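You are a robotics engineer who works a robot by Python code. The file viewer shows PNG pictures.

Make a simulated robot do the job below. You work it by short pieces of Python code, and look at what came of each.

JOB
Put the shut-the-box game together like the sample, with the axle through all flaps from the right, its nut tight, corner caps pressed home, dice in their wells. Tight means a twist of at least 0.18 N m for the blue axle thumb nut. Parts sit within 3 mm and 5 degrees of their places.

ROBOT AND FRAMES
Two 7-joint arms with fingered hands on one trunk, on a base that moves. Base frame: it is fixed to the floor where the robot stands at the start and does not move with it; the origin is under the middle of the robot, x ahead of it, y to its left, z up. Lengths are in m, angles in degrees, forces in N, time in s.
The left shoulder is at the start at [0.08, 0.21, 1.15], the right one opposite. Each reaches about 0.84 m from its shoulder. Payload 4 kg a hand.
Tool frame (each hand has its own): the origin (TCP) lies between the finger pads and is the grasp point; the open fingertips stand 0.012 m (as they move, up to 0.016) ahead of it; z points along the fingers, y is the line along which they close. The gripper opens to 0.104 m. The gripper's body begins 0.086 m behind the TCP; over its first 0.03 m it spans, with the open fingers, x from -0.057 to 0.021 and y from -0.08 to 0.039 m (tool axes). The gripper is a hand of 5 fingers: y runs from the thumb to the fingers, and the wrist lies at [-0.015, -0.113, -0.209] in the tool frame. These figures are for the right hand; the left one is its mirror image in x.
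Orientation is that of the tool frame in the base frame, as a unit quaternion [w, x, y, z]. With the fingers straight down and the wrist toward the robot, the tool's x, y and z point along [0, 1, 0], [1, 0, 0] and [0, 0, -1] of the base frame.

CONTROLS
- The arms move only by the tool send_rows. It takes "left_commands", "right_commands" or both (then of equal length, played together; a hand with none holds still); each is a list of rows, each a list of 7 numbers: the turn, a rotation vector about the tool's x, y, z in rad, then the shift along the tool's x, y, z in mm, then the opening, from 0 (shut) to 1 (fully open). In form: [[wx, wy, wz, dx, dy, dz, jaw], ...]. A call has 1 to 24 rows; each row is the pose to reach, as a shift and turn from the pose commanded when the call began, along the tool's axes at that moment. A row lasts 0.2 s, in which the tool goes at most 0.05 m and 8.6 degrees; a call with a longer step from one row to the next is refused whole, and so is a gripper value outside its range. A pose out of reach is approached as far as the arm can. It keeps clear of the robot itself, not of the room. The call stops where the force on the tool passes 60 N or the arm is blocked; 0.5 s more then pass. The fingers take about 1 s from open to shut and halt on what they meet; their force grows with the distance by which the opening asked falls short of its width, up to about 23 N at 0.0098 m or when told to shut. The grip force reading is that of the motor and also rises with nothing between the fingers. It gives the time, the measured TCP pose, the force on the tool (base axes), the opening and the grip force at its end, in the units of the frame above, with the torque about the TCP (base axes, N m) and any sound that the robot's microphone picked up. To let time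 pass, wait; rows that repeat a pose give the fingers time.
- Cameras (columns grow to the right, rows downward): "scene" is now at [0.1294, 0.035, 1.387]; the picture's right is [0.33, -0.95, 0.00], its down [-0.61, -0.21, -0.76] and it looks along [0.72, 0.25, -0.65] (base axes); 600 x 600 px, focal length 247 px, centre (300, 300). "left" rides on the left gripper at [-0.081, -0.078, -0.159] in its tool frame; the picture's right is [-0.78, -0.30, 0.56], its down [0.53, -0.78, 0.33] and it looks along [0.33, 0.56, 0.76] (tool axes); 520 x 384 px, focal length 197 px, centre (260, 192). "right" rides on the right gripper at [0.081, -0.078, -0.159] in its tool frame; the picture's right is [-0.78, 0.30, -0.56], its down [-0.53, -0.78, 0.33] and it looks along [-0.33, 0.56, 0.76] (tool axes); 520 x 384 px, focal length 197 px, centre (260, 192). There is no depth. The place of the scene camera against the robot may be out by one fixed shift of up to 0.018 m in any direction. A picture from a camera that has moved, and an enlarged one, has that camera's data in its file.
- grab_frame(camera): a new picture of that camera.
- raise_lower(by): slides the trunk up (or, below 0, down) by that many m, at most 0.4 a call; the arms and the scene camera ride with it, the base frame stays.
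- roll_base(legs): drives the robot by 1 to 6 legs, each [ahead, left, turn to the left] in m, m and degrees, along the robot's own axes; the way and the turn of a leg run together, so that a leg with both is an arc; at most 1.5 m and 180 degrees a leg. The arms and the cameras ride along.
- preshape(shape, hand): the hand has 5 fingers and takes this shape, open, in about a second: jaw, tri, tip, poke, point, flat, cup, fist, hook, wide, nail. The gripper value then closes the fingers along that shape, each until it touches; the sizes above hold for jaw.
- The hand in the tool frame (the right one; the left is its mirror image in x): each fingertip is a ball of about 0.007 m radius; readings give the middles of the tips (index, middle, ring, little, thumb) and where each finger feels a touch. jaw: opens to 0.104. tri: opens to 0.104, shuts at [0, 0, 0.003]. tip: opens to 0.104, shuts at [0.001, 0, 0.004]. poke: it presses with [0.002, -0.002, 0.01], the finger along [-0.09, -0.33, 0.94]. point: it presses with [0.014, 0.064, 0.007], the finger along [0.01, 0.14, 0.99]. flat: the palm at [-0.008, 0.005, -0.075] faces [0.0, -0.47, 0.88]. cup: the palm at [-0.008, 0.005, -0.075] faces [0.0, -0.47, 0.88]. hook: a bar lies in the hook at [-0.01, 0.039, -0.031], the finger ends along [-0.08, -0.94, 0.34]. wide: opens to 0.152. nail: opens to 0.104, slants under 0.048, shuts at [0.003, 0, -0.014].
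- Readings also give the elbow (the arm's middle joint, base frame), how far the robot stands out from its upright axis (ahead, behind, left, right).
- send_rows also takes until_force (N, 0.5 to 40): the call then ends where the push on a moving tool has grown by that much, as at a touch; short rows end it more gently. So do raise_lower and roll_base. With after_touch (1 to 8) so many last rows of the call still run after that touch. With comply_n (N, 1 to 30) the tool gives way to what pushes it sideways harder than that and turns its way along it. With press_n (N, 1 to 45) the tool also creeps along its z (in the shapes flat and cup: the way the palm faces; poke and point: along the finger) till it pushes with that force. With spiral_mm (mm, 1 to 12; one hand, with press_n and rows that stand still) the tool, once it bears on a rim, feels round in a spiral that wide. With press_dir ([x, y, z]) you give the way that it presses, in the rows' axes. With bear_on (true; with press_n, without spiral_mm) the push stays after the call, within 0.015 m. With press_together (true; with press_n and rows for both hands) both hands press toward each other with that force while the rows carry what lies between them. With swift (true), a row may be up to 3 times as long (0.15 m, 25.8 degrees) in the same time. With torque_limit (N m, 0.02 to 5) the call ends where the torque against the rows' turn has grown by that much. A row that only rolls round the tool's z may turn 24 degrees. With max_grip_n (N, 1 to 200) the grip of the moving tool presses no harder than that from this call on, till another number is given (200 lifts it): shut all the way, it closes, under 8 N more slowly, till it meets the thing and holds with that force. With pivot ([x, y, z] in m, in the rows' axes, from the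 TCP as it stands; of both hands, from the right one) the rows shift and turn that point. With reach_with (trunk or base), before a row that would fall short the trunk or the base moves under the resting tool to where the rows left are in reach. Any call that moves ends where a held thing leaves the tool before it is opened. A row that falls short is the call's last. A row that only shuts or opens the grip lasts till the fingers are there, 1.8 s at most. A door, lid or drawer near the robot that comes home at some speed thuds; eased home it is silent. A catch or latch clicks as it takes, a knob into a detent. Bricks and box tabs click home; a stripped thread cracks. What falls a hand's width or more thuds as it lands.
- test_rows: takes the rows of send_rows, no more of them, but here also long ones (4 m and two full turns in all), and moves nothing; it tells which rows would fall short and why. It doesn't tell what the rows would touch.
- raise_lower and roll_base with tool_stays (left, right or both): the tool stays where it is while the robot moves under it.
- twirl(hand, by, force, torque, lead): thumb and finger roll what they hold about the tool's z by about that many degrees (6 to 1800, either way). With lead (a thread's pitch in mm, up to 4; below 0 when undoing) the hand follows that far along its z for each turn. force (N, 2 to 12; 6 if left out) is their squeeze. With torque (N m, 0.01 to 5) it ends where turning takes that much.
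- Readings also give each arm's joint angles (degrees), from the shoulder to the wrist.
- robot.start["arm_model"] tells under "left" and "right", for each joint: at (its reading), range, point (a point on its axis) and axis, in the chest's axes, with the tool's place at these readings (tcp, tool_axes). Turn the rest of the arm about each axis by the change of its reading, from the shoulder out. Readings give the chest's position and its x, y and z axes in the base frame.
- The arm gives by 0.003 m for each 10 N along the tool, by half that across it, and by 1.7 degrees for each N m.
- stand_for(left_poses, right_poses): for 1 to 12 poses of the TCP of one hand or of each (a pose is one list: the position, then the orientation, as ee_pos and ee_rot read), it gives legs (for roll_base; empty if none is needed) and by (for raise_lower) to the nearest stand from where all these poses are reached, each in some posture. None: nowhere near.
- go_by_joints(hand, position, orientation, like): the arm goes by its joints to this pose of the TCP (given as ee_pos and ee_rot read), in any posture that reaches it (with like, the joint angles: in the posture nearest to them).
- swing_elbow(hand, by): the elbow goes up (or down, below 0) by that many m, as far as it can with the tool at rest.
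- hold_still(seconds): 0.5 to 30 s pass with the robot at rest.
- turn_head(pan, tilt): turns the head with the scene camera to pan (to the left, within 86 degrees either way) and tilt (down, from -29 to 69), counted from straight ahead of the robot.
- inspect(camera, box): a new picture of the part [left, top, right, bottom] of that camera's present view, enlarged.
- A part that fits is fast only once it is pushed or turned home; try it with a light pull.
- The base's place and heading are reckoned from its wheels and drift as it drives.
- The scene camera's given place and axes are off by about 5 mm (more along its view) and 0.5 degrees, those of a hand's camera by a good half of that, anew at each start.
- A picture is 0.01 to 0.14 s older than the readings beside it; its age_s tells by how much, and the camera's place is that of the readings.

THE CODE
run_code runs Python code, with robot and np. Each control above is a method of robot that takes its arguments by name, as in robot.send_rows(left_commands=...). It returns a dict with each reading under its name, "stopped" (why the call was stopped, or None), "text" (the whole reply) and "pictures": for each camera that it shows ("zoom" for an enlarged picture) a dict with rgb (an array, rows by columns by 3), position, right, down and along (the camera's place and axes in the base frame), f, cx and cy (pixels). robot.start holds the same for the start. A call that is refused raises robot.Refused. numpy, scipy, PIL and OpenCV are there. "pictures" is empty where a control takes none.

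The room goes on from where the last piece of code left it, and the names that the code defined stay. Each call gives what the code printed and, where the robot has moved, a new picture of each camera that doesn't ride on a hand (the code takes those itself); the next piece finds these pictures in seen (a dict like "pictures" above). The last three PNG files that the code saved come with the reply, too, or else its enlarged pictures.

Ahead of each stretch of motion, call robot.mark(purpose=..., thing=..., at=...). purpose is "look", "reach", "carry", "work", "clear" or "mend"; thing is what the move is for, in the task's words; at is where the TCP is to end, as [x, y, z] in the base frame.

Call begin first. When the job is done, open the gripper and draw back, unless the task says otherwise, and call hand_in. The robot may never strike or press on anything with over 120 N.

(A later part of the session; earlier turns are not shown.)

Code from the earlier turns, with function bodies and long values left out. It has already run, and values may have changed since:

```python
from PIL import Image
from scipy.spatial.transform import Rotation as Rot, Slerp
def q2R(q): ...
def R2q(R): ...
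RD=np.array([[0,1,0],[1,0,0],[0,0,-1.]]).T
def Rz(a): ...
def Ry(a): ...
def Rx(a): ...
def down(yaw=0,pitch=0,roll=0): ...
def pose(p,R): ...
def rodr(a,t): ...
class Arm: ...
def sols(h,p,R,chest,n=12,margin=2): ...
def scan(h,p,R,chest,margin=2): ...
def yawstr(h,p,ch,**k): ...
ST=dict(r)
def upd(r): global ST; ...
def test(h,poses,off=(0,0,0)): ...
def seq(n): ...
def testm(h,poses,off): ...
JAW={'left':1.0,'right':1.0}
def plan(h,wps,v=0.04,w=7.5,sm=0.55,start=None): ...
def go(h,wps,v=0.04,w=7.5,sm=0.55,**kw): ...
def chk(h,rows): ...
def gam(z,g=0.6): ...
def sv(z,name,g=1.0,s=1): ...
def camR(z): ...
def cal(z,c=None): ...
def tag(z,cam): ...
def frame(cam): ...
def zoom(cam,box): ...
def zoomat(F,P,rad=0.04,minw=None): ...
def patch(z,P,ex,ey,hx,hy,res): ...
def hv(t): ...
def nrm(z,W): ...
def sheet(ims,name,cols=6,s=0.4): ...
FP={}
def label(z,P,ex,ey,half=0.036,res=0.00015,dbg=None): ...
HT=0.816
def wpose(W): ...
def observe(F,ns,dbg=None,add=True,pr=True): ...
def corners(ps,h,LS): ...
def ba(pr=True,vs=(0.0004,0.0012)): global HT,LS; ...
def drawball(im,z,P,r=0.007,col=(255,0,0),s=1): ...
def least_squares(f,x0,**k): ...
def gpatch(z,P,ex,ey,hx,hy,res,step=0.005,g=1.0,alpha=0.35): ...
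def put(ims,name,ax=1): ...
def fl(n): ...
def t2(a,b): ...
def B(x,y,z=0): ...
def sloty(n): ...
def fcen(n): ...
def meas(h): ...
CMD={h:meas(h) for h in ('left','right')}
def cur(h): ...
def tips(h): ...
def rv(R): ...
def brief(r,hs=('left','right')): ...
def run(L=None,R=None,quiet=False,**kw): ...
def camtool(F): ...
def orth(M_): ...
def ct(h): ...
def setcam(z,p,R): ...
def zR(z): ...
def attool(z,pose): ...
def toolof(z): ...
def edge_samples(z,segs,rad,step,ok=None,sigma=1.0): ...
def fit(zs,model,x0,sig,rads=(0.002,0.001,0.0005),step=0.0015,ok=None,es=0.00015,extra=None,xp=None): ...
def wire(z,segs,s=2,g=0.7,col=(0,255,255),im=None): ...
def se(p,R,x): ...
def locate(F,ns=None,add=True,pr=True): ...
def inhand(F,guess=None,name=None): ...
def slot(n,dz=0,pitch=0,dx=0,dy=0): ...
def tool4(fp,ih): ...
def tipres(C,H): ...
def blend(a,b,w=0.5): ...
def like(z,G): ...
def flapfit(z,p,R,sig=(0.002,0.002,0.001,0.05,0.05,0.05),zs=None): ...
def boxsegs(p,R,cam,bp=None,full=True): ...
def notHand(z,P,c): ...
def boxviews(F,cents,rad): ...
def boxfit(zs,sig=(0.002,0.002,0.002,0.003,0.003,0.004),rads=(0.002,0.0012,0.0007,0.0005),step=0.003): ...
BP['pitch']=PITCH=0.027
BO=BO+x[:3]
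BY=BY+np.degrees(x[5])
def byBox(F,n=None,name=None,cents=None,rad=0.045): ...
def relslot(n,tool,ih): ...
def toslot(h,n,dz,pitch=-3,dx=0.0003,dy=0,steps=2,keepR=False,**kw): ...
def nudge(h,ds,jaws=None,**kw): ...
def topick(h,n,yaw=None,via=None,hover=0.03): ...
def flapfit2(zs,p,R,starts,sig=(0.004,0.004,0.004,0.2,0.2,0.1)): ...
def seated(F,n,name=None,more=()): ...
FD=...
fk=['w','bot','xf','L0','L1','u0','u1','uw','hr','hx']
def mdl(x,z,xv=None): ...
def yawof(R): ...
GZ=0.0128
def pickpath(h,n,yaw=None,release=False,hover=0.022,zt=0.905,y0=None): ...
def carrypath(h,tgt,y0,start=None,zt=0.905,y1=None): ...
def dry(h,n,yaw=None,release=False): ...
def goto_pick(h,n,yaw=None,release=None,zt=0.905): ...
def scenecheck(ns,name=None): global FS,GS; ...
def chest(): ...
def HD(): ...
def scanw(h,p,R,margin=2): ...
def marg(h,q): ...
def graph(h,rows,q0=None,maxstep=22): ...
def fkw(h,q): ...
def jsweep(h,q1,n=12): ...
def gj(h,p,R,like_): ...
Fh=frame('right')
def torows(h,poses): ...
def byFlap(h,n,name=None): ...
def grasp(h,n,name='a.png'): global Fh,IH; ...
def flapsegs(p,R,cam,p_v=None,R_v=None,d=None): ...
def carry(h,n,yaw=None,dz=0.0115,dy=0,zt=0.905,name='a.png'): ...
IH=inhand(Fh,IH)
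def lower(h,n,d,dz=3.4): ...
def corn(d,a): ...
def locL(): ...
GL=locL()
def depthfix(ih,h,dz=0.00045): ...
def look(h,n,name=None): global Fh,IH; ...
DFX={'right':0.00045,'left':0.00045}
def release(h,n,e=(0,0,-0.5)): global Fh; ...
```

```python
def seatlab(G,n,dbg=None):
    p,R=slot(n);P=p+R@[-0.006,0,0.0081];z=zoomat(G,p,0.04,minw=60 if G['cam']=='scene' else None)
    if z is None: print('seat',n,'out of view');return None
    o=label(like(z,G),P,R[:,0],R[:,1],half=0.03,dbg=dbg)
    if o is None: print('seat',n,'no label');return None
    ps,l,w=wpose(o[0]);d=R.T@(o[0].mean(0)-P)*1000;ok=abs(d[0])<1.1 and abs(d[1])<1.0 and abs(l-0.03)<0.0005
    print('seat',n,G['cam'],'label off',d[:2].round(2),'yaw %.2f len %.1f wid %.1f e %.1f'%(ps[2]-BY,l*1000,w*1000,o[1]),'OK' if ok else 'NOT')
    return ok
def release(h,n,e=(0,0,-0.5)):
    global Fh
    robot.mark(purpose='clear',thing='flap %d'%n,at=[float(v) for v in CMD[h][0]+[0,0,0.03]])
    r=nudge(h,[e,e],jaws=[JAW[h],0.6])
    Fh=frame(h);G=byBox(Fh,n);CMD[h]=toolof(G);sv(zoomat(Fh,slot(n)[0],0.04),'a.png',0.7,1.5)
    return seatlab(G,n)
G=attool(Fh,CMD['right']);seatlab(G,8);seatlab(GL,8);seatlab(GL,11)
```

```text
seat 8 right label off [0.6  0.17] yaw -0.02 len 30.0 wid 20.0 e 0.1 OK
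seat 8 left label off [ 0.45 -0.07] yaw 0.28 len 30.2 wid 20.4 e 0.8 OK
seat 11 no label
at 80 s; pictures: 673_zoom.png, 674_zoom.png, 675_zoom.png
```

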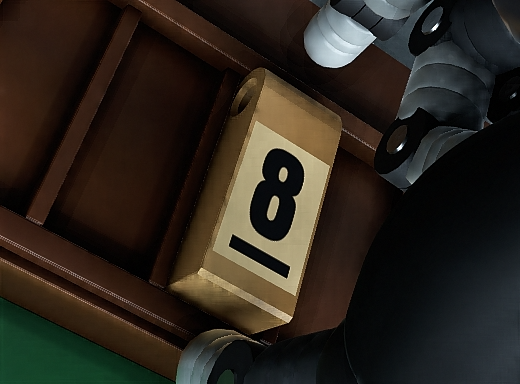

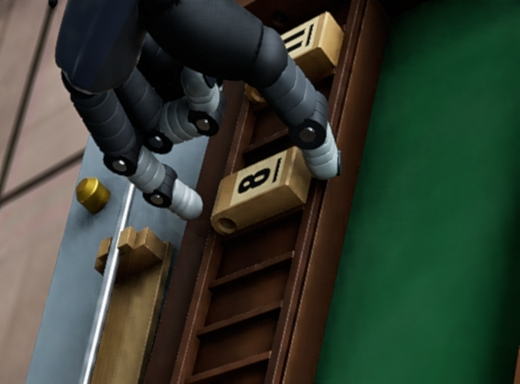

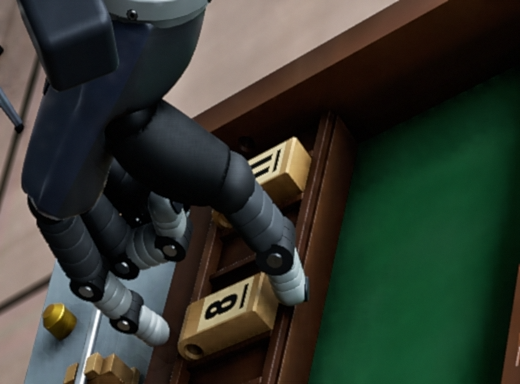

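```python
SEAT={11:(0.00044,-0.0004,0.),8:(0.0005,0.0001,0.)}
def occl(z,P,skip=None,held=None,ribs=True):
    Rb=Rz(BY);a=Rb.T@(P-BO);c=Rb.T@(z['position']-BO);bs=[]
    for n in SEAT:
        if n!=skip: y=sloty(n)+SEAT[n][1];bs.append((-0.0445,y-0.0116,0,0.006,y+0.0116,0.0156))
    if held is not None: y=sloty(held);bs.append((-0.048,y-0.015,0.005,0.012,y+0.015,0.035))
    for s in (-1,1): bs.append((-0.2,min(s*0.1606,s*0.179),-0.03,0.04,max(s*0.1606,s*0.179),0.021))
    if ribs:
        for k in range(-5,6): bs.append((-0.0445,k*0.027-0.0023,0,0.0085,k*0.027+0.0023,0.0040))
        bs.append((-0.05,-0.16,0,-0.0444,0.16,0.004))
    bs=np.array(bs);d=c-a;d[np.abs(d)<1e-9]=1e-9
    t0=(bs[:,:3]-a)/d;t1=(bs[:,3:]-a)/d;lo=np.minimum(t0,t1).max(1);hi=np.maximum(t0,t1).min(1)
    return bool(np.any((hi>np.maximum(lo,0.004))))
_bs=boxsegs
def boxsegs(p,R,cam,bp=None,full=True):
    E=_bs(p,R,cam,bp)
    for n,(dx,dy,yw) in SEAT.items():
        c=np.array([-0.018+dx,sloty(n)+dy,0.008]);Rr=Rz(yw);t=0.0081
        for a,b in (((FD['L0'],-0.009,t),(FD['L0'],0.009,t)),((FD['L1'],-0.009,t),(FD['L1'],0.009,t)),((-0.02,0.01,t),(0.008,0.01,t)),((-0.02,-0.01,t),(0.008,-0.01,t)))[:2]+(((0.0,FD['w'],0.008),(0.017,FD['w'],0.008)),((0.0,-FD['w'],0.008),(0.017,-FD['w'],0.008)),((-0.024,FD['w'],0.008),(0,FD['w'],0.008)),((-0.024,-FD['w'],0.008),(0,-FD['w'],0.008))):
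            E.append((p+R@(c+Rr@a),p+R@(c+Rr@b)))
    return E
HELD=[None]
def okBox(z,P,c):
    a=Rz(BY).T@(P-BO)
    if 0.013<a[2]<0.019 and abs(a[1])<0.1595 and -0.05<a[0]<0.01:   # top of a seated flap
        n=int(round(6.5-a[1]/PITCH));off=a[1]-sloty(n);cy=(Rz(BY).T@(z['position']-BO))[1]-a[1]
        if abs(off)>0.0095 and off*cy>0 : return False   # near top edge: too faint
        v=z['rgb'][int(c[1])-3:int(c[1])+4,int(c[0])-3:int(c[0])+4].reshape(-1,3).astype(float)
        return np.mean((v[:,0]>1.1*v[:,2]+8))>0.25 and not occl(z,P,skip=n,held=HELD[0],ribs=False)
    return notHand(z,P,c) and not occl(z,P+[0,0,0.0003],held=HELD[0],ribs=False)
def boxfit(zs,sig=(0.002,0.002,0.002,0.003,0.003,0.004),rads=(0.002,0.0012,0.0007,0.0005),step=0.003):
    p,R=BO.copy(),Rz(BY);cache={}
    def model(x,z,xv=None):
        if 'E' not in cache: cache['E']=np.array(boxsegs(np.zeros(3),np.eye(3),None))
        pp,RR=se(p,R,x);return cache['E']@RR.T+pp
    x,inf=fit(zs,model,np.zeros(6),sig,rads=rads,step=step,ok=okBox)
    return se(p,R,x),x,inf
def flapfit(z,p,R,sig=(0.002,0.002,0.001,0.05,0.05,0.05),zs=None,ok=None):
    zs=[z] if zs is None else zs;starts=[np.zeros(6)];sig=np.array(sig)
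    o=label(zs[0],p+R@[-0.006,0,0.008],R[:,0],R[:,1])
    if o is not None:
        W=o[0];d=W[0]+W[1]-W[2]-W[3];a=np.arctan2(d@R[:,1],d@R[:,0]);Rn=Rot.from_rotvec(a*R[:,2]).as_matrix()@R
        starts.append(np.r_[W.mean(0)-Rn@[-0.006,0,0.008]-p,a*R[:,2]])
    best=None
    for x0 in starts:
        pv,Rv=se(p,R,x0)
        x,inf=fit(zs,lambda x,z,xv=None:flapsegs(*se(p,R,x),z['position'],pv,Rv),x0,sig,rads=(0.001,0.0007,0.0004,0.0004),step=0.0008,xp=np.zeros(6),es=0.0001,ok=ok)
        if best is None or inf['inl']>best[1]['inl']: best=(x,inf)
    best[1]['lab']=len(starts)-1
    return se(p,R,best[0]),best[1]
IHN={'right':(np.array([0.0003,-0.0008,0.0053]),RD.T@Rot.from_rotvec(np.radians([-0.7,0.8,0.2])).as_matrix())}
IHN['left']=(np.array([0.0,-0.0008,0.0053]),RD.T@Rot.from_rotvec(np.radians([0.0,0.8,0.0])).as_matrix())
def look(h,n,name='a.png',sz=0.001):
    global IH,Fh
    HELD[0]=n;Fh=frame(h);G=byBox(Fh,n);HELD[0]=None;tv=toolof(G)
    ih=depthfix(IH,h,-DFX[h]);p,R=tv[0]+tv[1]@ih[0],tv[1]@ih[1];z=like(zoomat(Fh,p,0.04),G)
    (p,R),inf=flapfit(z,p,R,sig=(0.002,0.002,sz,0.08,0.05,0.05),ok=lambda z,P,c: not occl(z,P,skip=n))
    IH=depthfix((tv[1].T@(p-tv[0]),tv[1].T@R),h,DFX[h])
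    print('in hand',(IH[0]*1000).round(1),rv(RD@IH[1]).round(2),inf['n'],inf['inl'],inf['med'])
    im=wire(z,flapsegs(p,R,z['position']),g=0.6,s=1.5);wire(z,boxsegs(BO,Rz(BY),None),s=1.5,col=(255,0,255),im=im);Image.fromarray(im).save(name)
    d,a=relslot(n,tv,IH);corn(d,a);CMD[h]=tv;return d,a
def grasp(h,n,name='a.png'):
    global IH,Fh
    byFlap(h,n)
    tp=fcen(n)+[0,0,HT-0.016+GZ]+0.001*hv(FP[n][2])[0];R=down(FP[n][2])
    rows=plan(h,[(tp+[0,0,0.012],R,0.62,0.02),(tp,R,0.62,0.012)])
    r=run(**{h[0].upper():rows+[(tp,R,0.3)]},max_grip_n=6)
    Fh=frame(h);tv=toolof(Fh);p,R=tv[0]+tv[1]@IHN[h][0],tv[1]@IHN[h][1];z=zoomat(Fh,p,0.04)
    (p,R),inf=flapfit(z,p,R,sig=(0.002,0.002,0.0001,0.004,0.008,0.03))
    IH=(tv[1].T@(p-tv[0]),tv[1].T@R);print('in hand',(IH[0]*1000).round(1),rv(RD@IH[1]).round(2),inf['n'],inf['inl'],inf['med'])
    Image.fromarray(wire(z,flapsegs(p,R,z['position']),s=1.5)).save(name)
    return 0.044<ST[h+'_gripper_width']<0.05 and ST[h+'_grasp_force']>4
def seatlab(G,n,dbg=None,store=True):
    p,R=slot(n);P=p+R@[-0.006,0,0.0081];z=zoomat(G,p,0.04,minw=60 if G['cam']=='scene' else None)
    if z is None: print('seat',n,'out of view');return None
    o=label(like(z,G),P,R[:,0],R[:,1],half=0.03,dbg=dbg)
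    if o is None: print('seat',n,'no label');return None
    ps,l,w=wpose(o[0]);d=R.T@(o[0].mean(0)-P)*1000;ok=abs(d[0])<1.1 and abs(d[1])<1.0 and abs(l-0.03)<0.0005
    print('seat',n,G['cam'],'label off',d[:2].round(2),'yaw %.2f len %.1f wid %.1f e %.1f'%(ps[2]-BY,l*1000,w*1000,o[1]),'OK' if ok else 'NOT')
    if ok and store and abs(w-0.02)<0.0003: SEAT[n]=(d[0]/1000,d[1]/1000+0.006*np.radians(ps[2]-BY),ps[2]-BY)
    elif ok: SEAT.setdefault(n,(0.0003,0,0))
    return ok
G=byBox(frame('right'),8,'b.png');print(toolof(G)[0]-CMD['right'][0])
def goto_pick(h,n,yaw=None,lift=True,zt=0.905,y0=None):
    rows=pickpath(h,n,yaw,release=lift,zt=zt,y0=y0)[1 if lift else 0:]
    c=chk(h,rows);print(len(rows),c)
    if 'every' not in c: return None
    robot.mark(purpose='reach',thing='flap %d'%n,at=[float(v) for v in fcen(n)+[0,0,HT-0.016+GZ]])
    r=run(**{h[0].upper():rows});return r
r=goto_pick('right',12)
if r is not None and 'short' not in r['text']: print(grasp('right',12))
```

```text
by box right [ 0.2  0.2 -0.8] [ 0.02  0.1  -0.12] 451 407 0.056
[-0.0001 -0.      0.0001]
16 every row is in reach
right p [0.6755 0.4338 0.8366] err [-1.7 -0.9  1.3] [ 0.09 -0.24 -0.2 ] F [0.6, -0.2, -1.4] T [0.0, -0.04, 0.0] w 0.0658 g 0.1 q [ -45   66 -102   69   38  -89  121]
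   None ['clock: 83.9', "right joints allow a turn about the tool's z of: [70.0, -90.0]"]
by flap 12 [-0.2 -0.7  1.2] [-0.03 -0.    0.04] 221 221 | vs cmd [-0.6 -0.   1.6] [ 0.21 -0.28  0.03]
right p [0.6779 0.4348 0.8119] err [-0.3  0.  -1.4] [ 0.08  0.08 -0.04] F [-1.1, 0.8, 0.4] T [0.01, 0.01, -0.01] w 0.047 g 6.1 q [ -46   64 -102   65   36  -86  121]
   None ['clock: 85.9', 'right_touch: [[0.0002, 0.024, 0.003], -, -, -, [0.0008, -0.0271, 0.0033]]', "right joints allow a turn about the tool's z of: [60.0, -90.0]"]
in hand [-0.2 -0.4  5.3] [-0.71 -0.2   0.17] 168 144 0.057
True
at 86 s; pictures: scene, b.png, a.png
```

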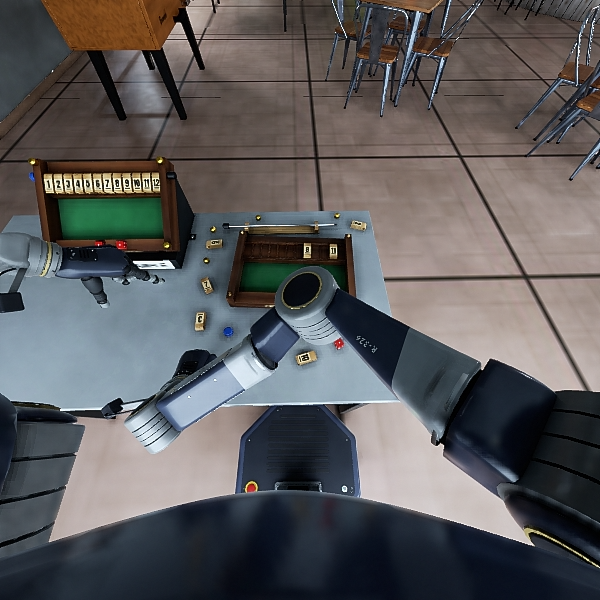

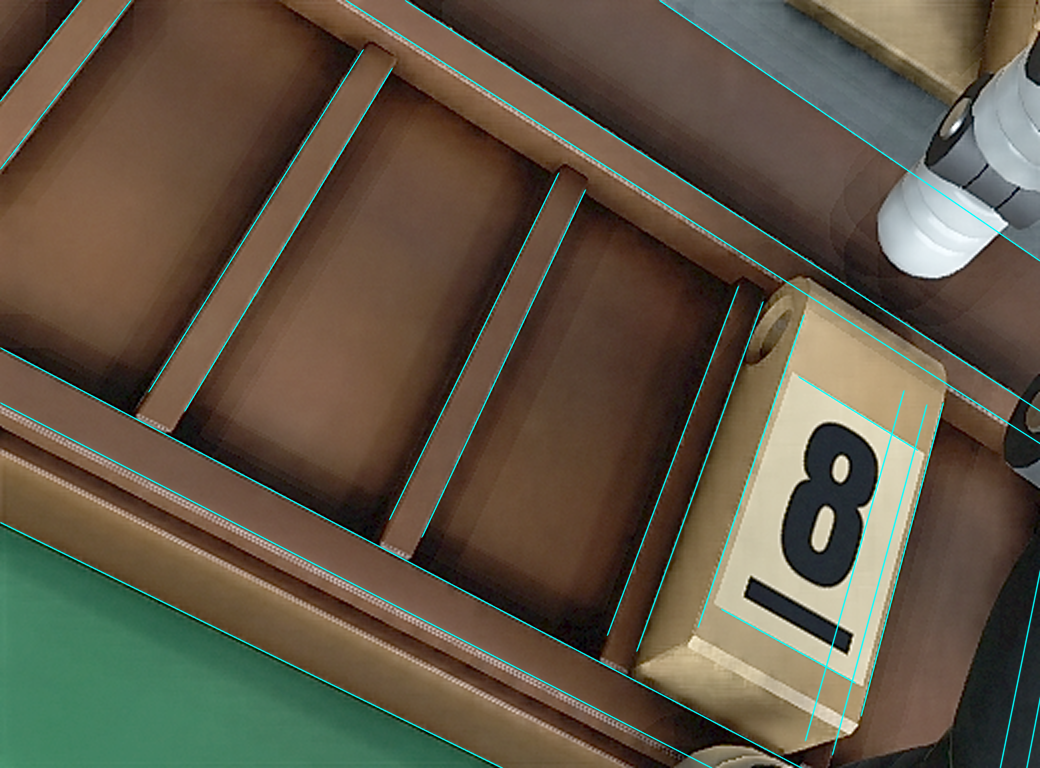

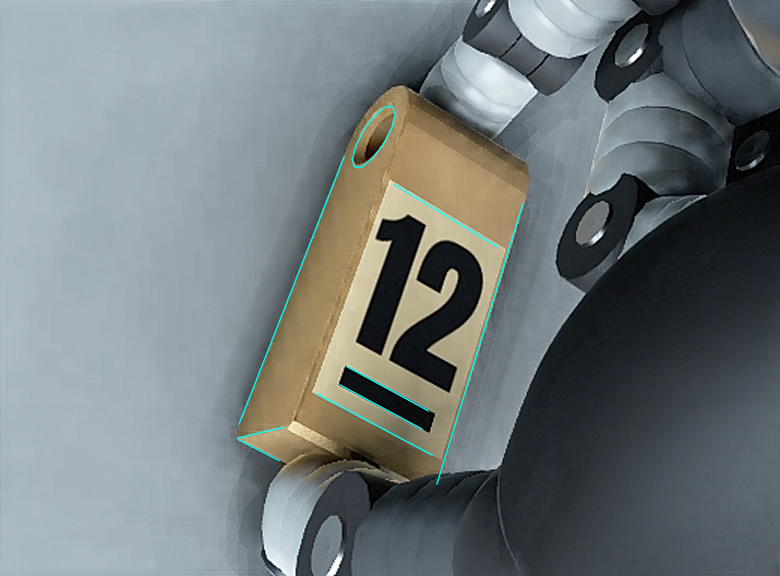

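```python
d,a=carry('right',12,dz=0.027,dy=0.002)
```

```text
19 every row is in reach
right p [1.045  0.0533 0.8678] err [-0.6 -1.  -2.7] [-0.01  0.35  0.  ] F [-0.9, -0.1, 0.1] T [-0.02, -0.02, 0.03] w 0.0461 g 5.8 q [  29   79 -115   75   38  -45   82]
   None ['clock: 90.2', 'right_touch: [[0.0004, 0.0264, 0.0028], -, -, -, [-0.0002, -0.026, 0.0031]]', "right joints allow a turn about the tool's z of: [100.0, -30.0]"]
by box right [ 0.9 -0.4 -0.1] [ 0.05  0.02 -0.04] 396 320 0.062
in hand [ 0.1 -0.2  4.3] [-0.53 -0.95 -0.28] 227 227 0.017
flap 12 vs bed: d mm [ 1.29  2.22 25.75] roll,pitch,yaw [ 0.27 -5.49 -0.37]
  bottom corners (y,z) FL FR RL RR [(13.4, 23.5), (-8.6, 23.3), (13.1, 27.6), (-8.9, 27.5)]
at 90 s; pictures: scene, a.png
```

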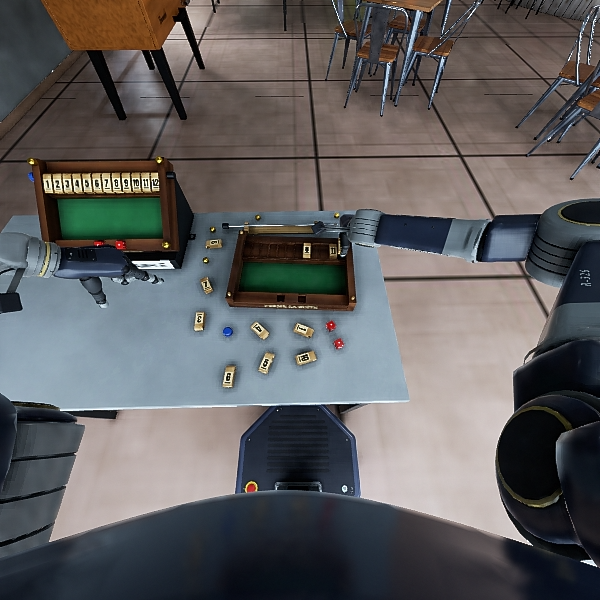

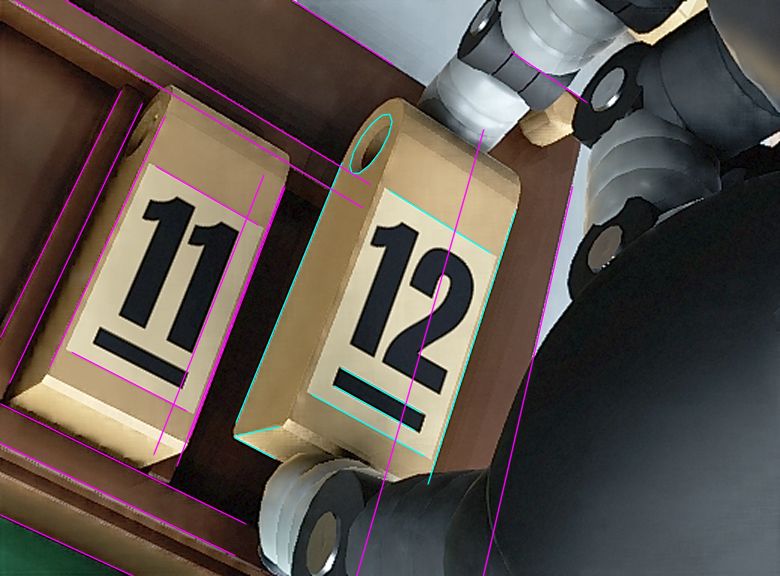

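```python
def via(h,d,pts,yawfix=0,**kw):
    """rows that bring the flap's centre to the given (dx,dy,dz) in mm from its seat"""
    p,R=CMD[h];Rb=Rz(BY);Rn=Rz(yawfix)@R
    return run(**{h[0].upper():[(p+Rb@(np.array(e)/1000.-d),Rn,JAW[h]) for e in pts]},**kw)
r=via('right',d,[(0.6,1.8,21),(0.3,1.6,15),(0.3,0.2,12),(0.3,-0.8,9.5),(0.3,-0.8,7),(0.3,-0.8,5.2),(0.3,-0.8,4.2),(0.3,-0.8,4.2)],yawfix=0.3)
d,a=look('right',12,sz=0.0003)
```

```text
right p [1.043  0.0502 0.8473] err [-2.4 -1.   0.5] [-0.1   0.1  -0.38] F [0.3, 0.5, -0.1] T [-0.01, 0.03, -0.02] w 0.0463 g 6.2 q [  29   76 -115   73   35  -44   82]
   None ['clock: 91.9', 'right_touch: [[0.0002, 0.0256, 0.003], -, -, -, [-0.0007, -0.0268, 0.0029]]', "right joints allow a turn about the tool's z of: [100.0, -30.0]"]
by box right [ 0.8 -0.2 -1. ] [0.14 0.03 0.01] 405 366 0.063
in hand [ 0.3 -0.1  4.2] [-1.32 -1.5  -0.04] 201 198 0.018
flap 12 vs bed: d mm [ 0.13 -0.52  5.28] roll,pitch,yaw [-0.52 -6.1  -0.16]
  bottom corners (y,z) FL FR RL RR [(10.5, 2.6), (-11.5, 2.8), (10.4, 7.1), (-11.6, 7.3)]
at 92 s; pictures: scene, a.png
```

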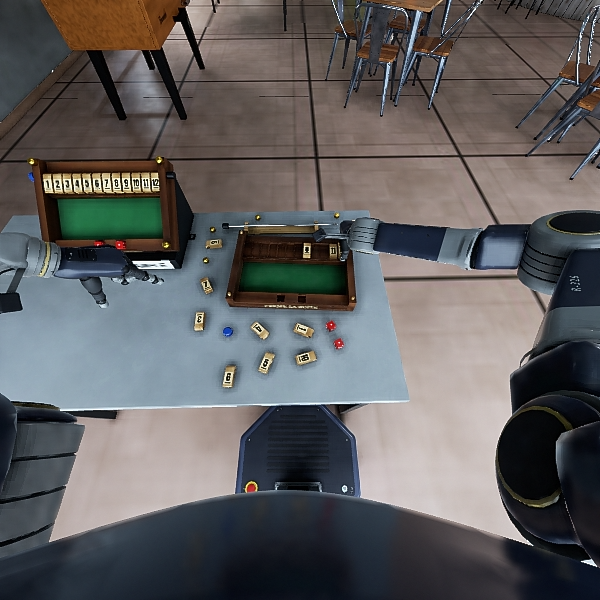

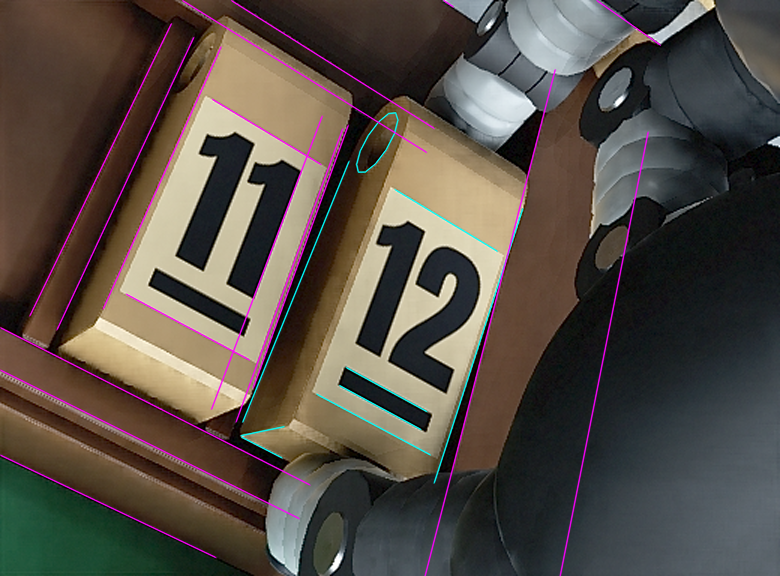

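```python
ok=release('right',12,e=(0,0,-0.8))
if ok:
    r=goto_pick('right',6)
    if r is not None and 'short' not in r['text']:
        if grasp('right',6,'b.png'): d,a=carry('right',6,name='c.png')
```

```text
right p [1.0439 0.0502 0.8466] err [-1.2 -1.1 -0.3] [-0.1   0.16 -0.08] F [0.3, 1.4, -0.4] T [0.01, -0.01, 0.02] w 0.0643 g 0.1 q [  29   76 -115   73   35  -44   82]
   None ['clock: 93.6', "right joints allow a turn about the tool's z of: [100.0, -30.0]"]
by box right [ 0.8 -0.8 -1. ] [ 0.08 -0.02 -0.07] 410 370 0.068
seat 12 no label
at 94 s; pictures: scene, a.png
```

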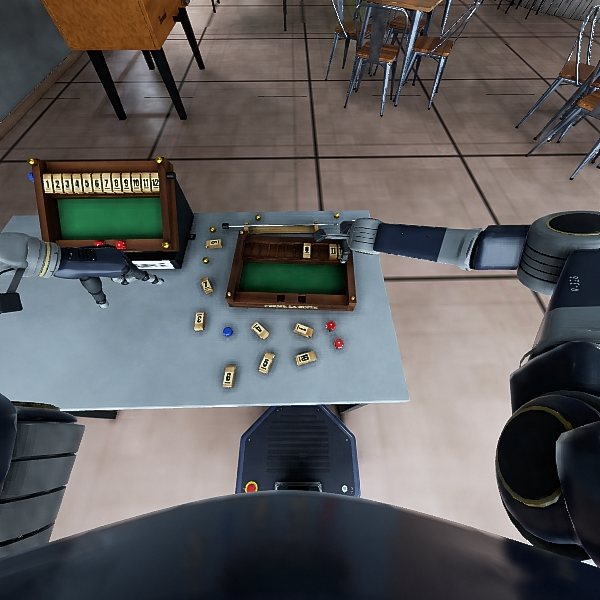

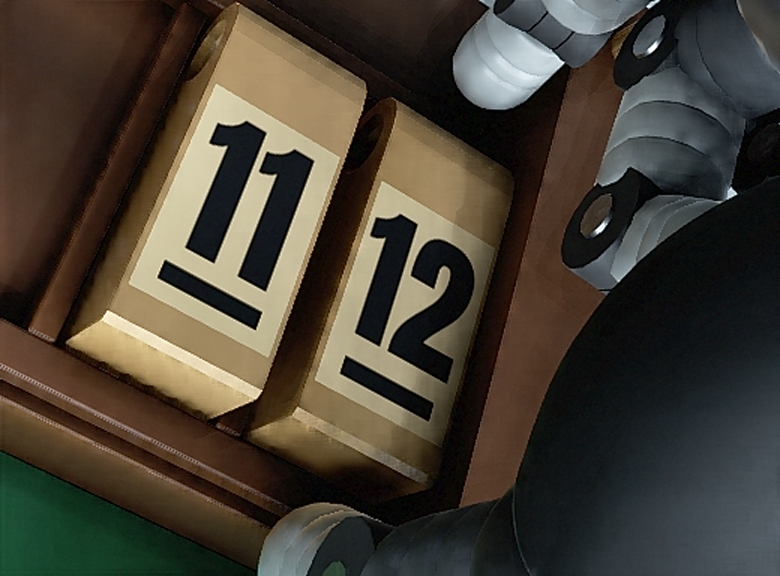

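```python
def topsegs(p,R,s):
    t=0.0081;d=FD
    E=[((d[k],-w,t),(d[k],w,t)) for k,w in (('L0',0.009),('L1',0.009),('u0',0.006),('u1',0.006))]
    E+=[((d['u0']+.0004,y,t),(d['u1']-.0004,y,t)) for y in (0.0069,-0.0069)]+[((-0.02,0.01*s,t),(-0.008,0.01*s,t)),((0.0095,-d['w']*s,0.008),(0.017,-d['w']*s,0.008)),((-0.024,-d['w']*s,0.008),(-0.0215,-d['w']*s,0.008))]
    return [(p+R@np.array(a),p+R@np.array(b)) for a,b in E]
def seatlab(G,n,name=None,store=True):
    p,R=slot(n);z=zoomat(G,p,0.035,minw=60 if G['cam']=='scene' else None)
    if z is None: print('seat',n,'out of view');return None
    z=like(z,G);s=1 if (R.T@(z['position']-p))[1]>0 else -1
    x,inf=fit([z],lambda x,z,xv=None:topsegs(p+R@[x[0],x[1],0],R@Rz(np.degrees(x[2])),s),np.array([0.0003,0,0]),[0.001,0.001,0.02],rads=(0.0009,0.0006,0.0004),step=0.0006,es=0.0001)
    ok=inf['inl']>0.8*inf['n'] and inf['n']>95 and abs(x[0])<0.0011 and abs(x[1])<0.0009
    print('seat',n,G['cam'],(x[:2]*1000).round(2),'yaw %.2f'%np.degrees(x[2]),inf['n'],inf['inl'],inf['med'],'OK' if ok else 'NOT')
    if name: Image.fromarray(wire(z,topsegs(p+R@[x[0],x[1],0],R@Rz(np.degrees(x[2])),s),g=0.6,s=1.5)).save(name)
    if ok and store: SEAT[n]=(x[0],x[1],np.degrees(x[2]))
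    return ok
def release(h,n,e=(0,0,-0.5)):
    global Fh
    robot.mark(purpose='clear',thing='flap %d'%n,at=[float(v) for v in CMD[h][0]+[0,0,0.03]])
    r=nudge(h,[e,e],jaws=[JAW[h],0.6])
    HELD[0]=n;Fh=frame(h);G=byBox(Fh,n);HELD[0]=None;CMD[h]=toolof(G)
    return seatlab(G,n,'a.png')
G=attool(Fh,CMD['right']);ok=seatlab(G,12,'a.png');seatlab(G,11);seatlab(G,8)
if ok:
    r=goto_pick('right',6)
    if r is not None and 'short' not in r['text']:
        if grasp('right',6,'b.png'): d,a=carry('right',6,name='c.png')
```

```text
seat 12 right [ 0.74 -0.15] yaw 0.31 134 134 0.03 OK
seat 11 right [ 0.44 -0.37] yaw 0.32 138 136 0.017 OK
seat 8 right [0.63 0.1 ] yaw 0.05 135 133 0.013 OK
16 every row is in reach
right p [0.6713 0.3658 0.8336] err [-3.4 -0.2 -1.7] [-0.09 -0.24  0.51] F [0.6, 0.3, -0.5] T [0.03, 0.02, -0.01] w 0.0654 g 0.1 q [ -36   62 -103   82   34  -98  129]
   None ['clock: 97.3', "right joints allow a turn about the tool's z of: [70.0, -360.0]"]
by flap 6 [-0.2 -0.2  1. ] [-0.03  0.03  0.01] 227 227 | vs cmd [-1.7  0.2 -1.5] [-0.21 -0.29  0.42]
right p [0.6748 0.3654 0.8131] err [-0.9 -0.6 -0.2] [-0.25 -0.23 -0.14] F [0.3, 0.0, 0.2] T [-0.02, 0.01, -0.03] w 0.0459 g 5.6 q [ -36   60 -104   79   32  -96  130]
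   None ['clock: 99.3', 'right_touch: [[0.0, 0.0247, 0.0052], -, -, -, [0.0002, -0.028, 0.0028]]', "right joints allow a turn about the tool's z of: [80.0, -360.0]"]
in hand [ 0.1 -1.1  5.2] [-0.61  0.28  0.52] 208 196 0.032
16 every row is in reach
right p [1.0535 0.2099 0.8526] err [-1.4 -3.8 -2.4] [-0.17 -0.05  0.03] F [0.4, 0.2, 0.2] T [0.0, 0.01, 0.05] w 0.0469 g 6.0 q [   2   72 -105   57   35  -54   86]
   None ['clock: 103.0', 'right_touch: [[-0.0003, 0.0237, 0.0024], -, -, -, [0.0016, -0.0283, 0.0029]]', "right joints allow a turn about the tool's z of: [60.0, -40.0]"]
by box right [ 0.5  0.  -0.3] [-0.02 -0.04 -0.  ] 251 221 0.058
in hand [ 1.  -2.   3.9] [-0.45 -0.17  0.14] 231 231 0.018
flap 6 vs bed: d mm [-1.2  -1.32 11.56] roll,pitch,yaw [ 0.01 -5.57 -0.39]
  bottom corners (y,z) FL FR RL RR [(9.8, 9.2), (-12.2, 9.2), (9.6, 13.3), (-12.4, 13.3)]
at 103 s; pictures: scene, a.png, b.png, c.png
```

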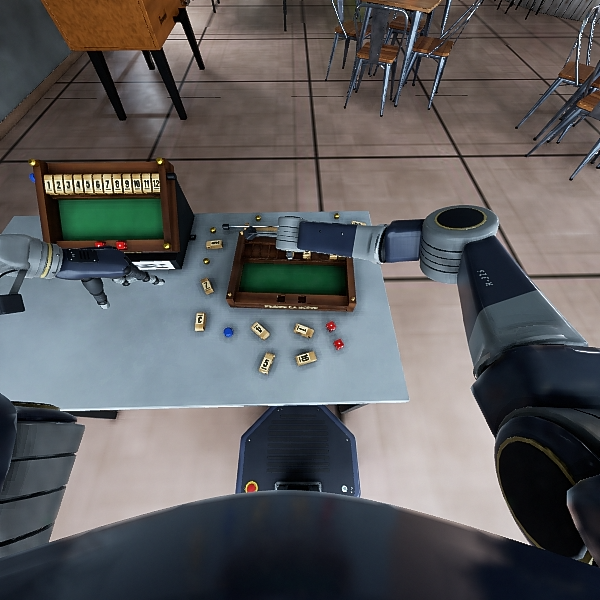

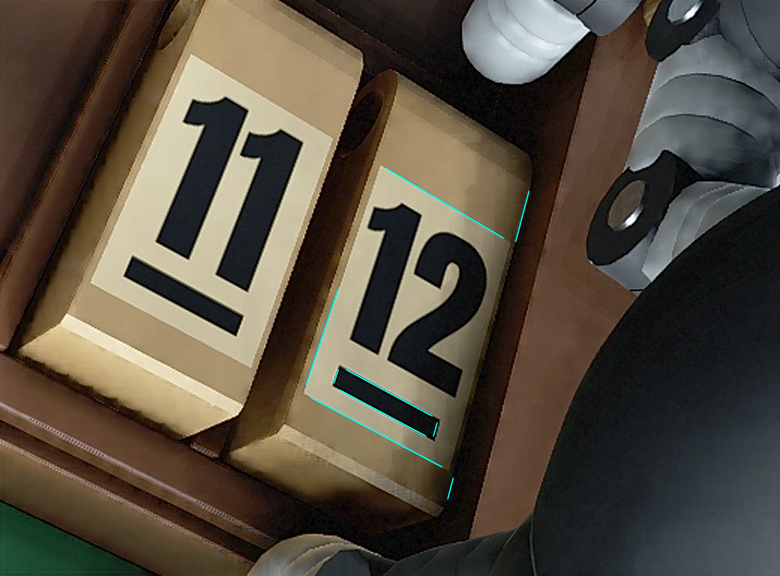

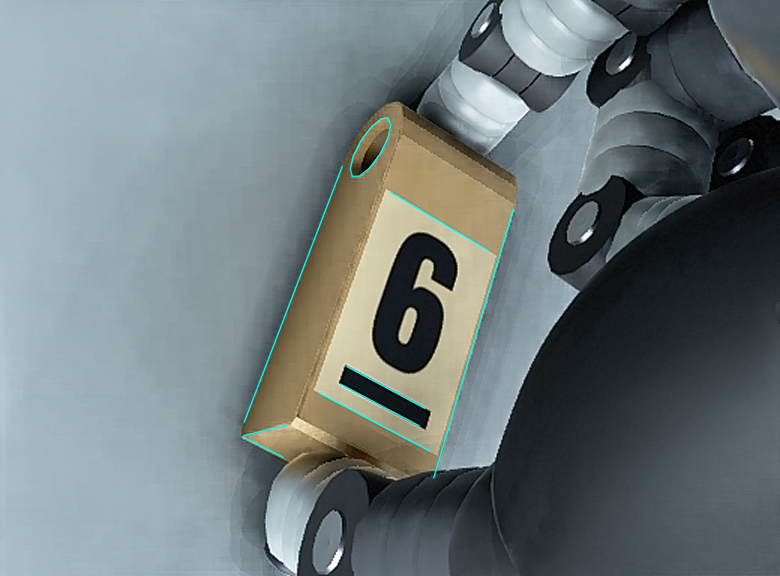

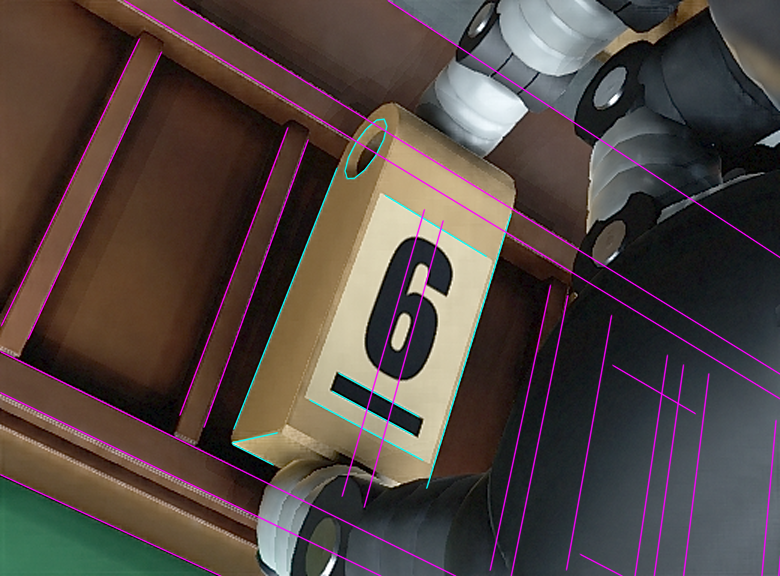

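```python
GL=locL();G=attool(Fh,CMD['right'])
p,R=CMD['right'][0]+CMD['right'][1]@IH[0],CMD['right'][1]@IH[1]
zs=[like(zoomat(f,p,0.04,minw=m),f) for f,m in ((G,None),(GL,50))]
okf=lambda z,P,c: not occl(z,P,skip=6)
(p3,R3),inf=flapfit(zs[0],p,R,sig=(0.002,0.002,0.002,0.08,0.05,0.05),zs=zs,ok=okf);s=slot(6);d3,a3=s[1].T@(p3-s[0]),rv(s[1].T@R3);print('two',d3*1000,a3,inf['n'],inf['inl']);corn(d3,a3)
def mdl(x,z,xv=None):
    d=dict(FD);d.update(zip(fk,np.array([FD[k] for k in fk])+x[6:]));return flapsegs(*se(p3,R3,x[:6]),z['position'],p3,R3,d)
x,inf=fit(zs,mdl,np.zeros(6+len(fk)),np.r_[[0.002]*3,[0.05]*3,[0.0002]*len(fk)],rads=(0.0007,0.0004,0.0004),step=0.0008,es=0.0001,ok=okf)
print('free dims',s[1].T@(p3+x[:3]-s[0])*1000,{k:float(round(v*1000,2)) for k,v in zip(fk,x[6:])})
Image.fromarray(wire(zs[1],flapsegs(p3,R3,zs[1]['position']),g=0.55,s=1.5)).save('a.png')
FS=frame('scene');sv(zoomat(FS,p,0.03,minw=30),'b.png',0.55,1.2)
```

```text
two [-1.1263 -1.3008 11.5403] [-0.102  -5.9526 -0.2956] 405 399
  bottom corners (y,z) FL FR RL RR [(9.8, 9.0), (-12.2, 9.0), (9.6, 13.4), (-12.4, 13.5)]
free dims [-1.1237 -1.3747 11.4779] {'w': 0.07, 'bot': -0.02, 'xf': -0.03, 'L0': -0.03, 'L1': 0.04, 'u0': -0.02, 'u1': -0.02, 'uw': -0.0, 'hr': 0.05, 'hx': 0.06}
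at 103 s; pictures: a.png, b.png
```

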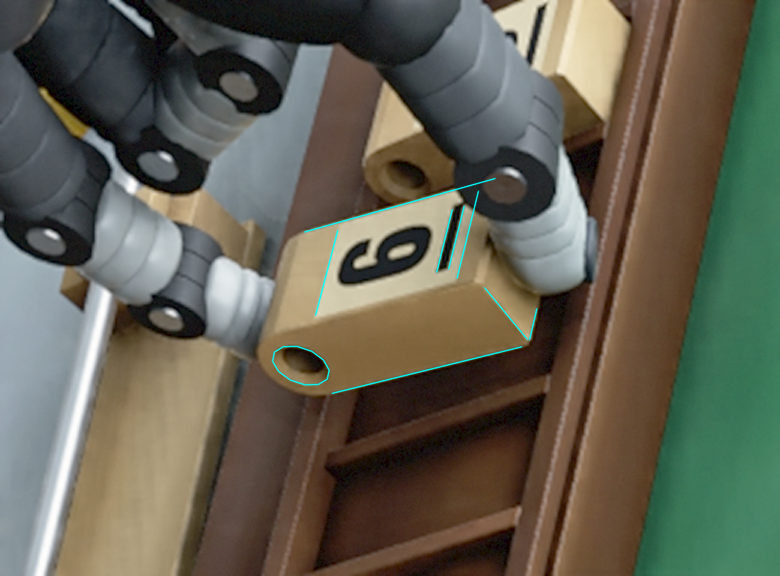

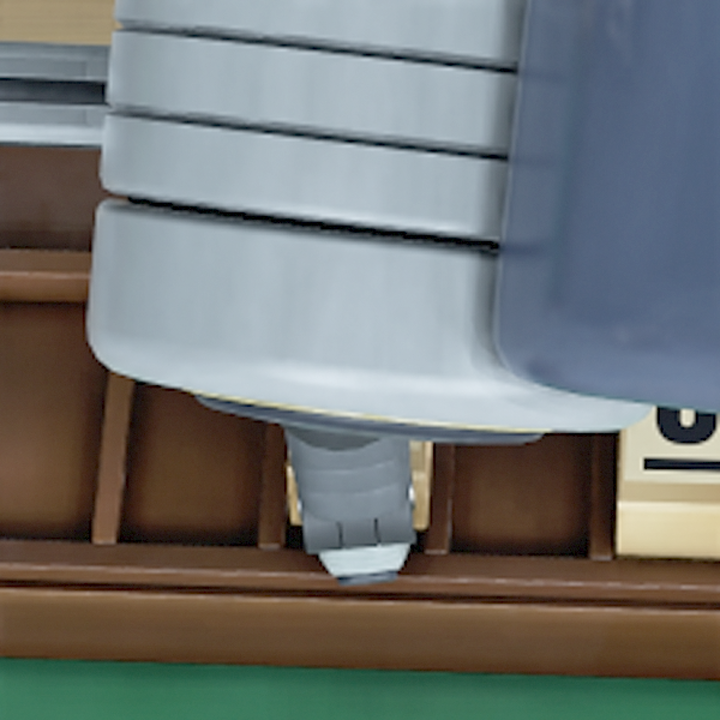

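```python
r=via('right',d,[(0.0,-0.5,10),(0.5,-0.1,8.3),(0.5,-0.1,7.6),(0.5,-0.1,7.6)],yawfix=0.35)
d,a=look('right',6,sz=0.0003)
```

```text
right p [1.0558 0.213  0.8495] err [-0.3  0.3 -0.4] [-0.01  0.22  0.1 ] F [0.2, 0.1, 0.6] T [0.0, 0.01, -0.02] w 0.0469 g 6.8 q [   1   71 -105   56   35  -54   85]
   None ['clock: 104.1', 'right_touch: [[0.0, 0.0237, 0.0034], -, -, -, [0.0016, -0.0274, 0.003]]', "right joints allow a turn about the tool's z of: [60.0, -40.0]"]
by box right [-0.3  0.8 -0.3] [-0.03  0.01 -0.05] 262 234 0.053
in hand [ 1.  -2.1  3.9] [-0.52 -0.13  0.09] 229 224 0.017
flap 6 vs bed: d mm [0.88 1.23 8.36] roll,pitch,yaw [-0.06 -5.45  0.03]
  bottom corners (y,z) FL FR RL RR [(12.2, 6.0), (-9.8, 6.0), (12.2, 10.1), (-9.8, 10.1)]
at 104 s; pictures: scene, a.png
```

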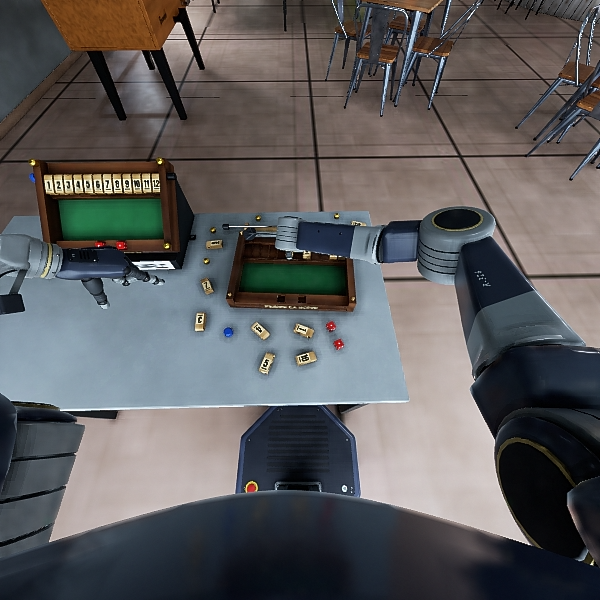

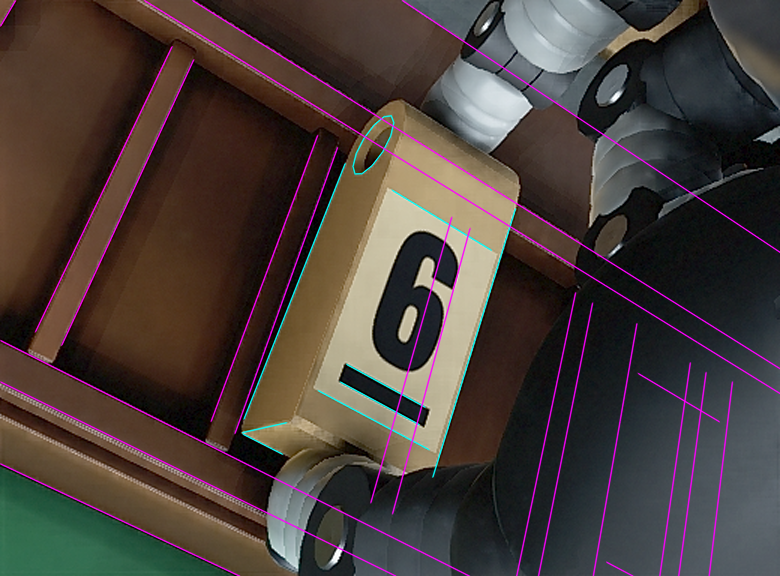

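```python
r=via('right',d,[(0.6,1.2,6.5),(0.6,1.2,4.8),(0.6,0.3,4.5),(0.6,-0.5,4.4),(0.6,-0.9,4.4),(0.6,-0.9,4.4)])
d,a=look('right',6,sz=0.0003)
```

```text
right p [1.0536 0.2121 0.8477] err [-2.6  0.2  1. ] [ 0.26  0.21 -0.09] F [-0.3, 1.3, 3.0] T [0.05, 0.12, 0.02] w 0.0468 g 6.6 q [   2   71 -105   56   35  -53   85]
   None ['clock: 105.3', 'right_touch: [[-0.0003, 0.0237, 0.003], -, -, -, [0.0014, -0.0298, 0.0053]]', "right joints allow a turn about the tool's z of: [60.0, -40.0]"]
by box right [-0.5  1.1 -1. ] [-0.    0.01 -0.06] 258 226 0.06
in hand [ 1.3 -1.7  3.8] [ 2.78 -0.22 -0.64] 220 216 0.016
flap 6 vs bed: d mm [0.88 0.07 5.55] roll,pitch,yaw [ 3.3  -5.45 -0.6 ]
  bottom corners (y,z) FL FR RL RR [(11.8, 3.9), (-10.1, 2.6), (11.3, 7.9), (-10.7, 6.7)]
at 105 s; pictures: scene, a.png
```

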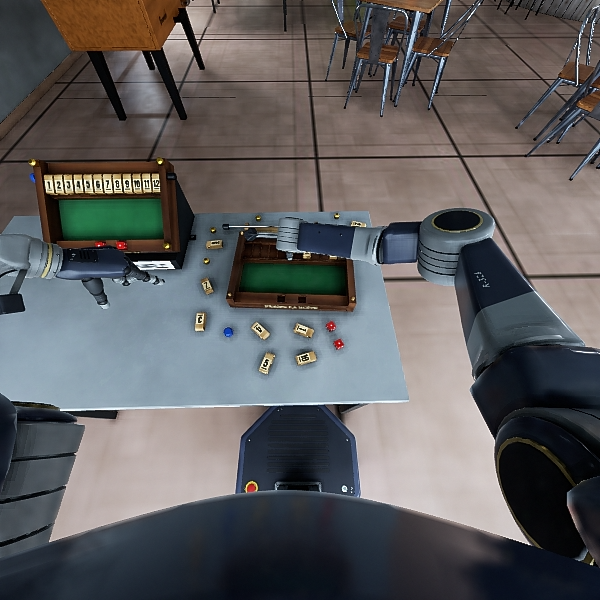

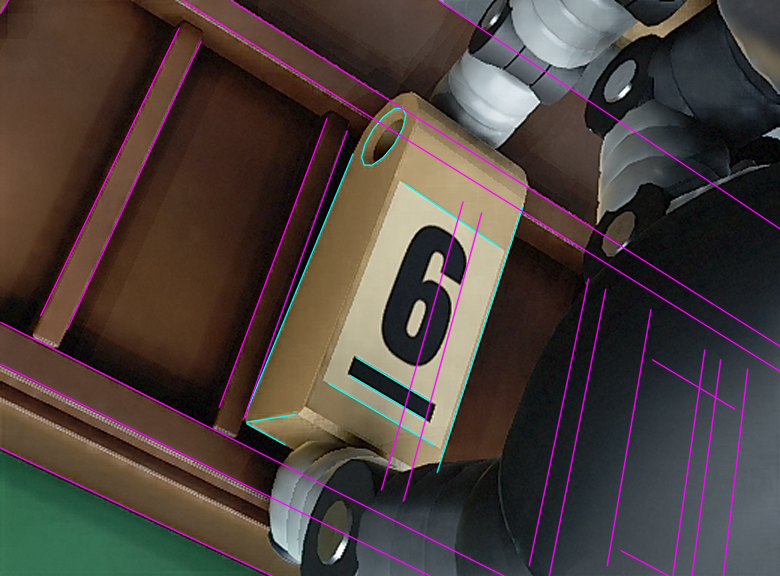

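```python
r=nudge('right',[(0,-0.3,0.8),(0,-0.8,0.8),(0,-0.8,0.8),(0,-0.8,0.8)])
d,a=look('right',6,sz=0.0003)
```

```text
right p [1.0541 0.21   0.8477] err [-2.  -1.8 -0.8] [-0.02  0.06 -0.06] F [0.1, 1.4, 2.2] T [0.02, 0.12, -0.03] w 0.0468 g 5.9 q [   2   71 -105   56   35  -53   85]
   None ['clock: 106.2', 'left_mean force: [-0.03, -0.13, -0.18]', 'right_mean force: [0.17, 1.32, 2.44]', 'right_touch: [[0.0004, 0.0231, 0.0031], -, -, -, [0.0027, -0.0305, 0.0054]]', "right joints allow a turn about the tool's z of: [60.0, -40.0]"]
by box right [-0.1 -1.3 -0.7] [-0.01 -0.02 -0.06] 258 235 0.055
in hand [ 1.6 -1.8  3.6] [ 1.35 -0.23 -1.16] 227 220 0.016
flap 6 vs bed: d mm [ 0.91 -1.04  5.56] roll,pitch,yaw [ 1.93 -5.48 -1.17]
  bottom corners (y,z) FL FR RL RR [(10.8, 3.6), (-11.2, 2.8), (9.8, 7.7), (-12.2, 6.9)]
at 106 s; pictures: scene, a.png
```

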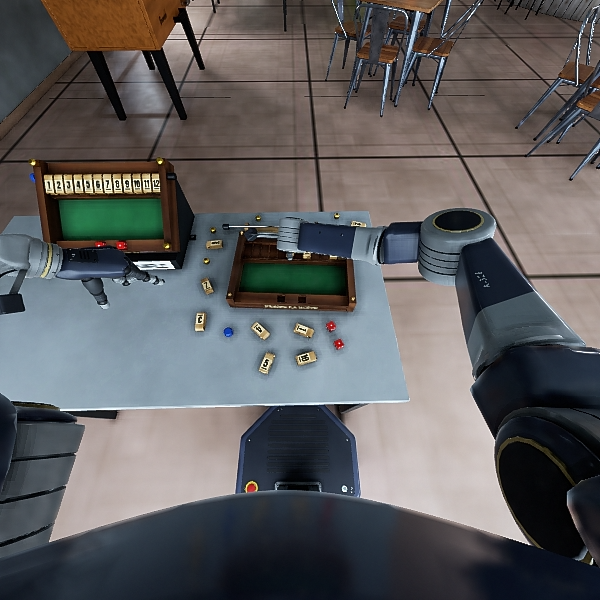

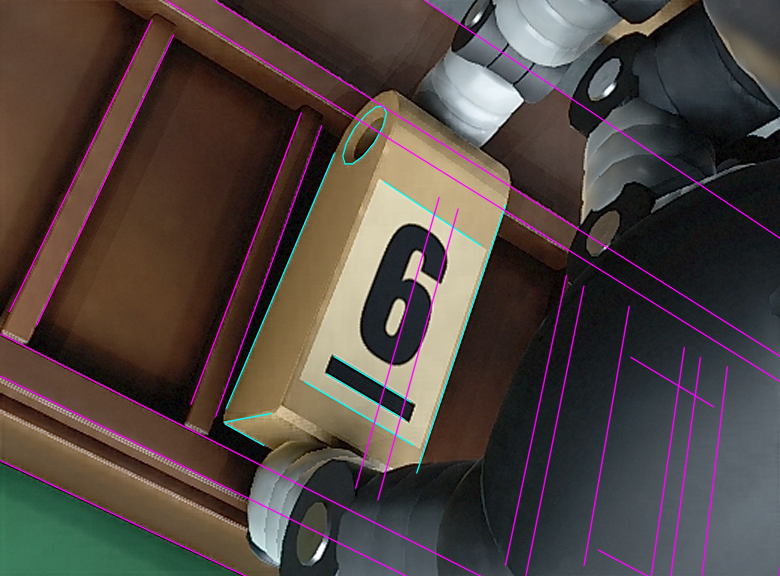

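```python
ok=release('right',6,e=(0,0.5,0.3))
```

```text
right p [1.0543 0.2101 0.8464] err [-2.  -1.5 -1.5] [-0.06 -0.08 -0.08] F [-0.3, -0.3, -0.8] T [0.01, 0.0, -0.01] w 0.0626 g 0.1 q [   2   71 -105   56   35  -53   85]
   None ['clock: 107.9', "right joints allow a turn about the tool's z of: [60.0, -40.0]"]
by box right [ 0.6  0.5 -0.1] [-0.01  0.01 -0.03] 270 248 0.067
seat 6 right [0.67 0.33] yaw 0.30 136 136 0.02 OK
at 108 s; pictures: scene, a.png
```

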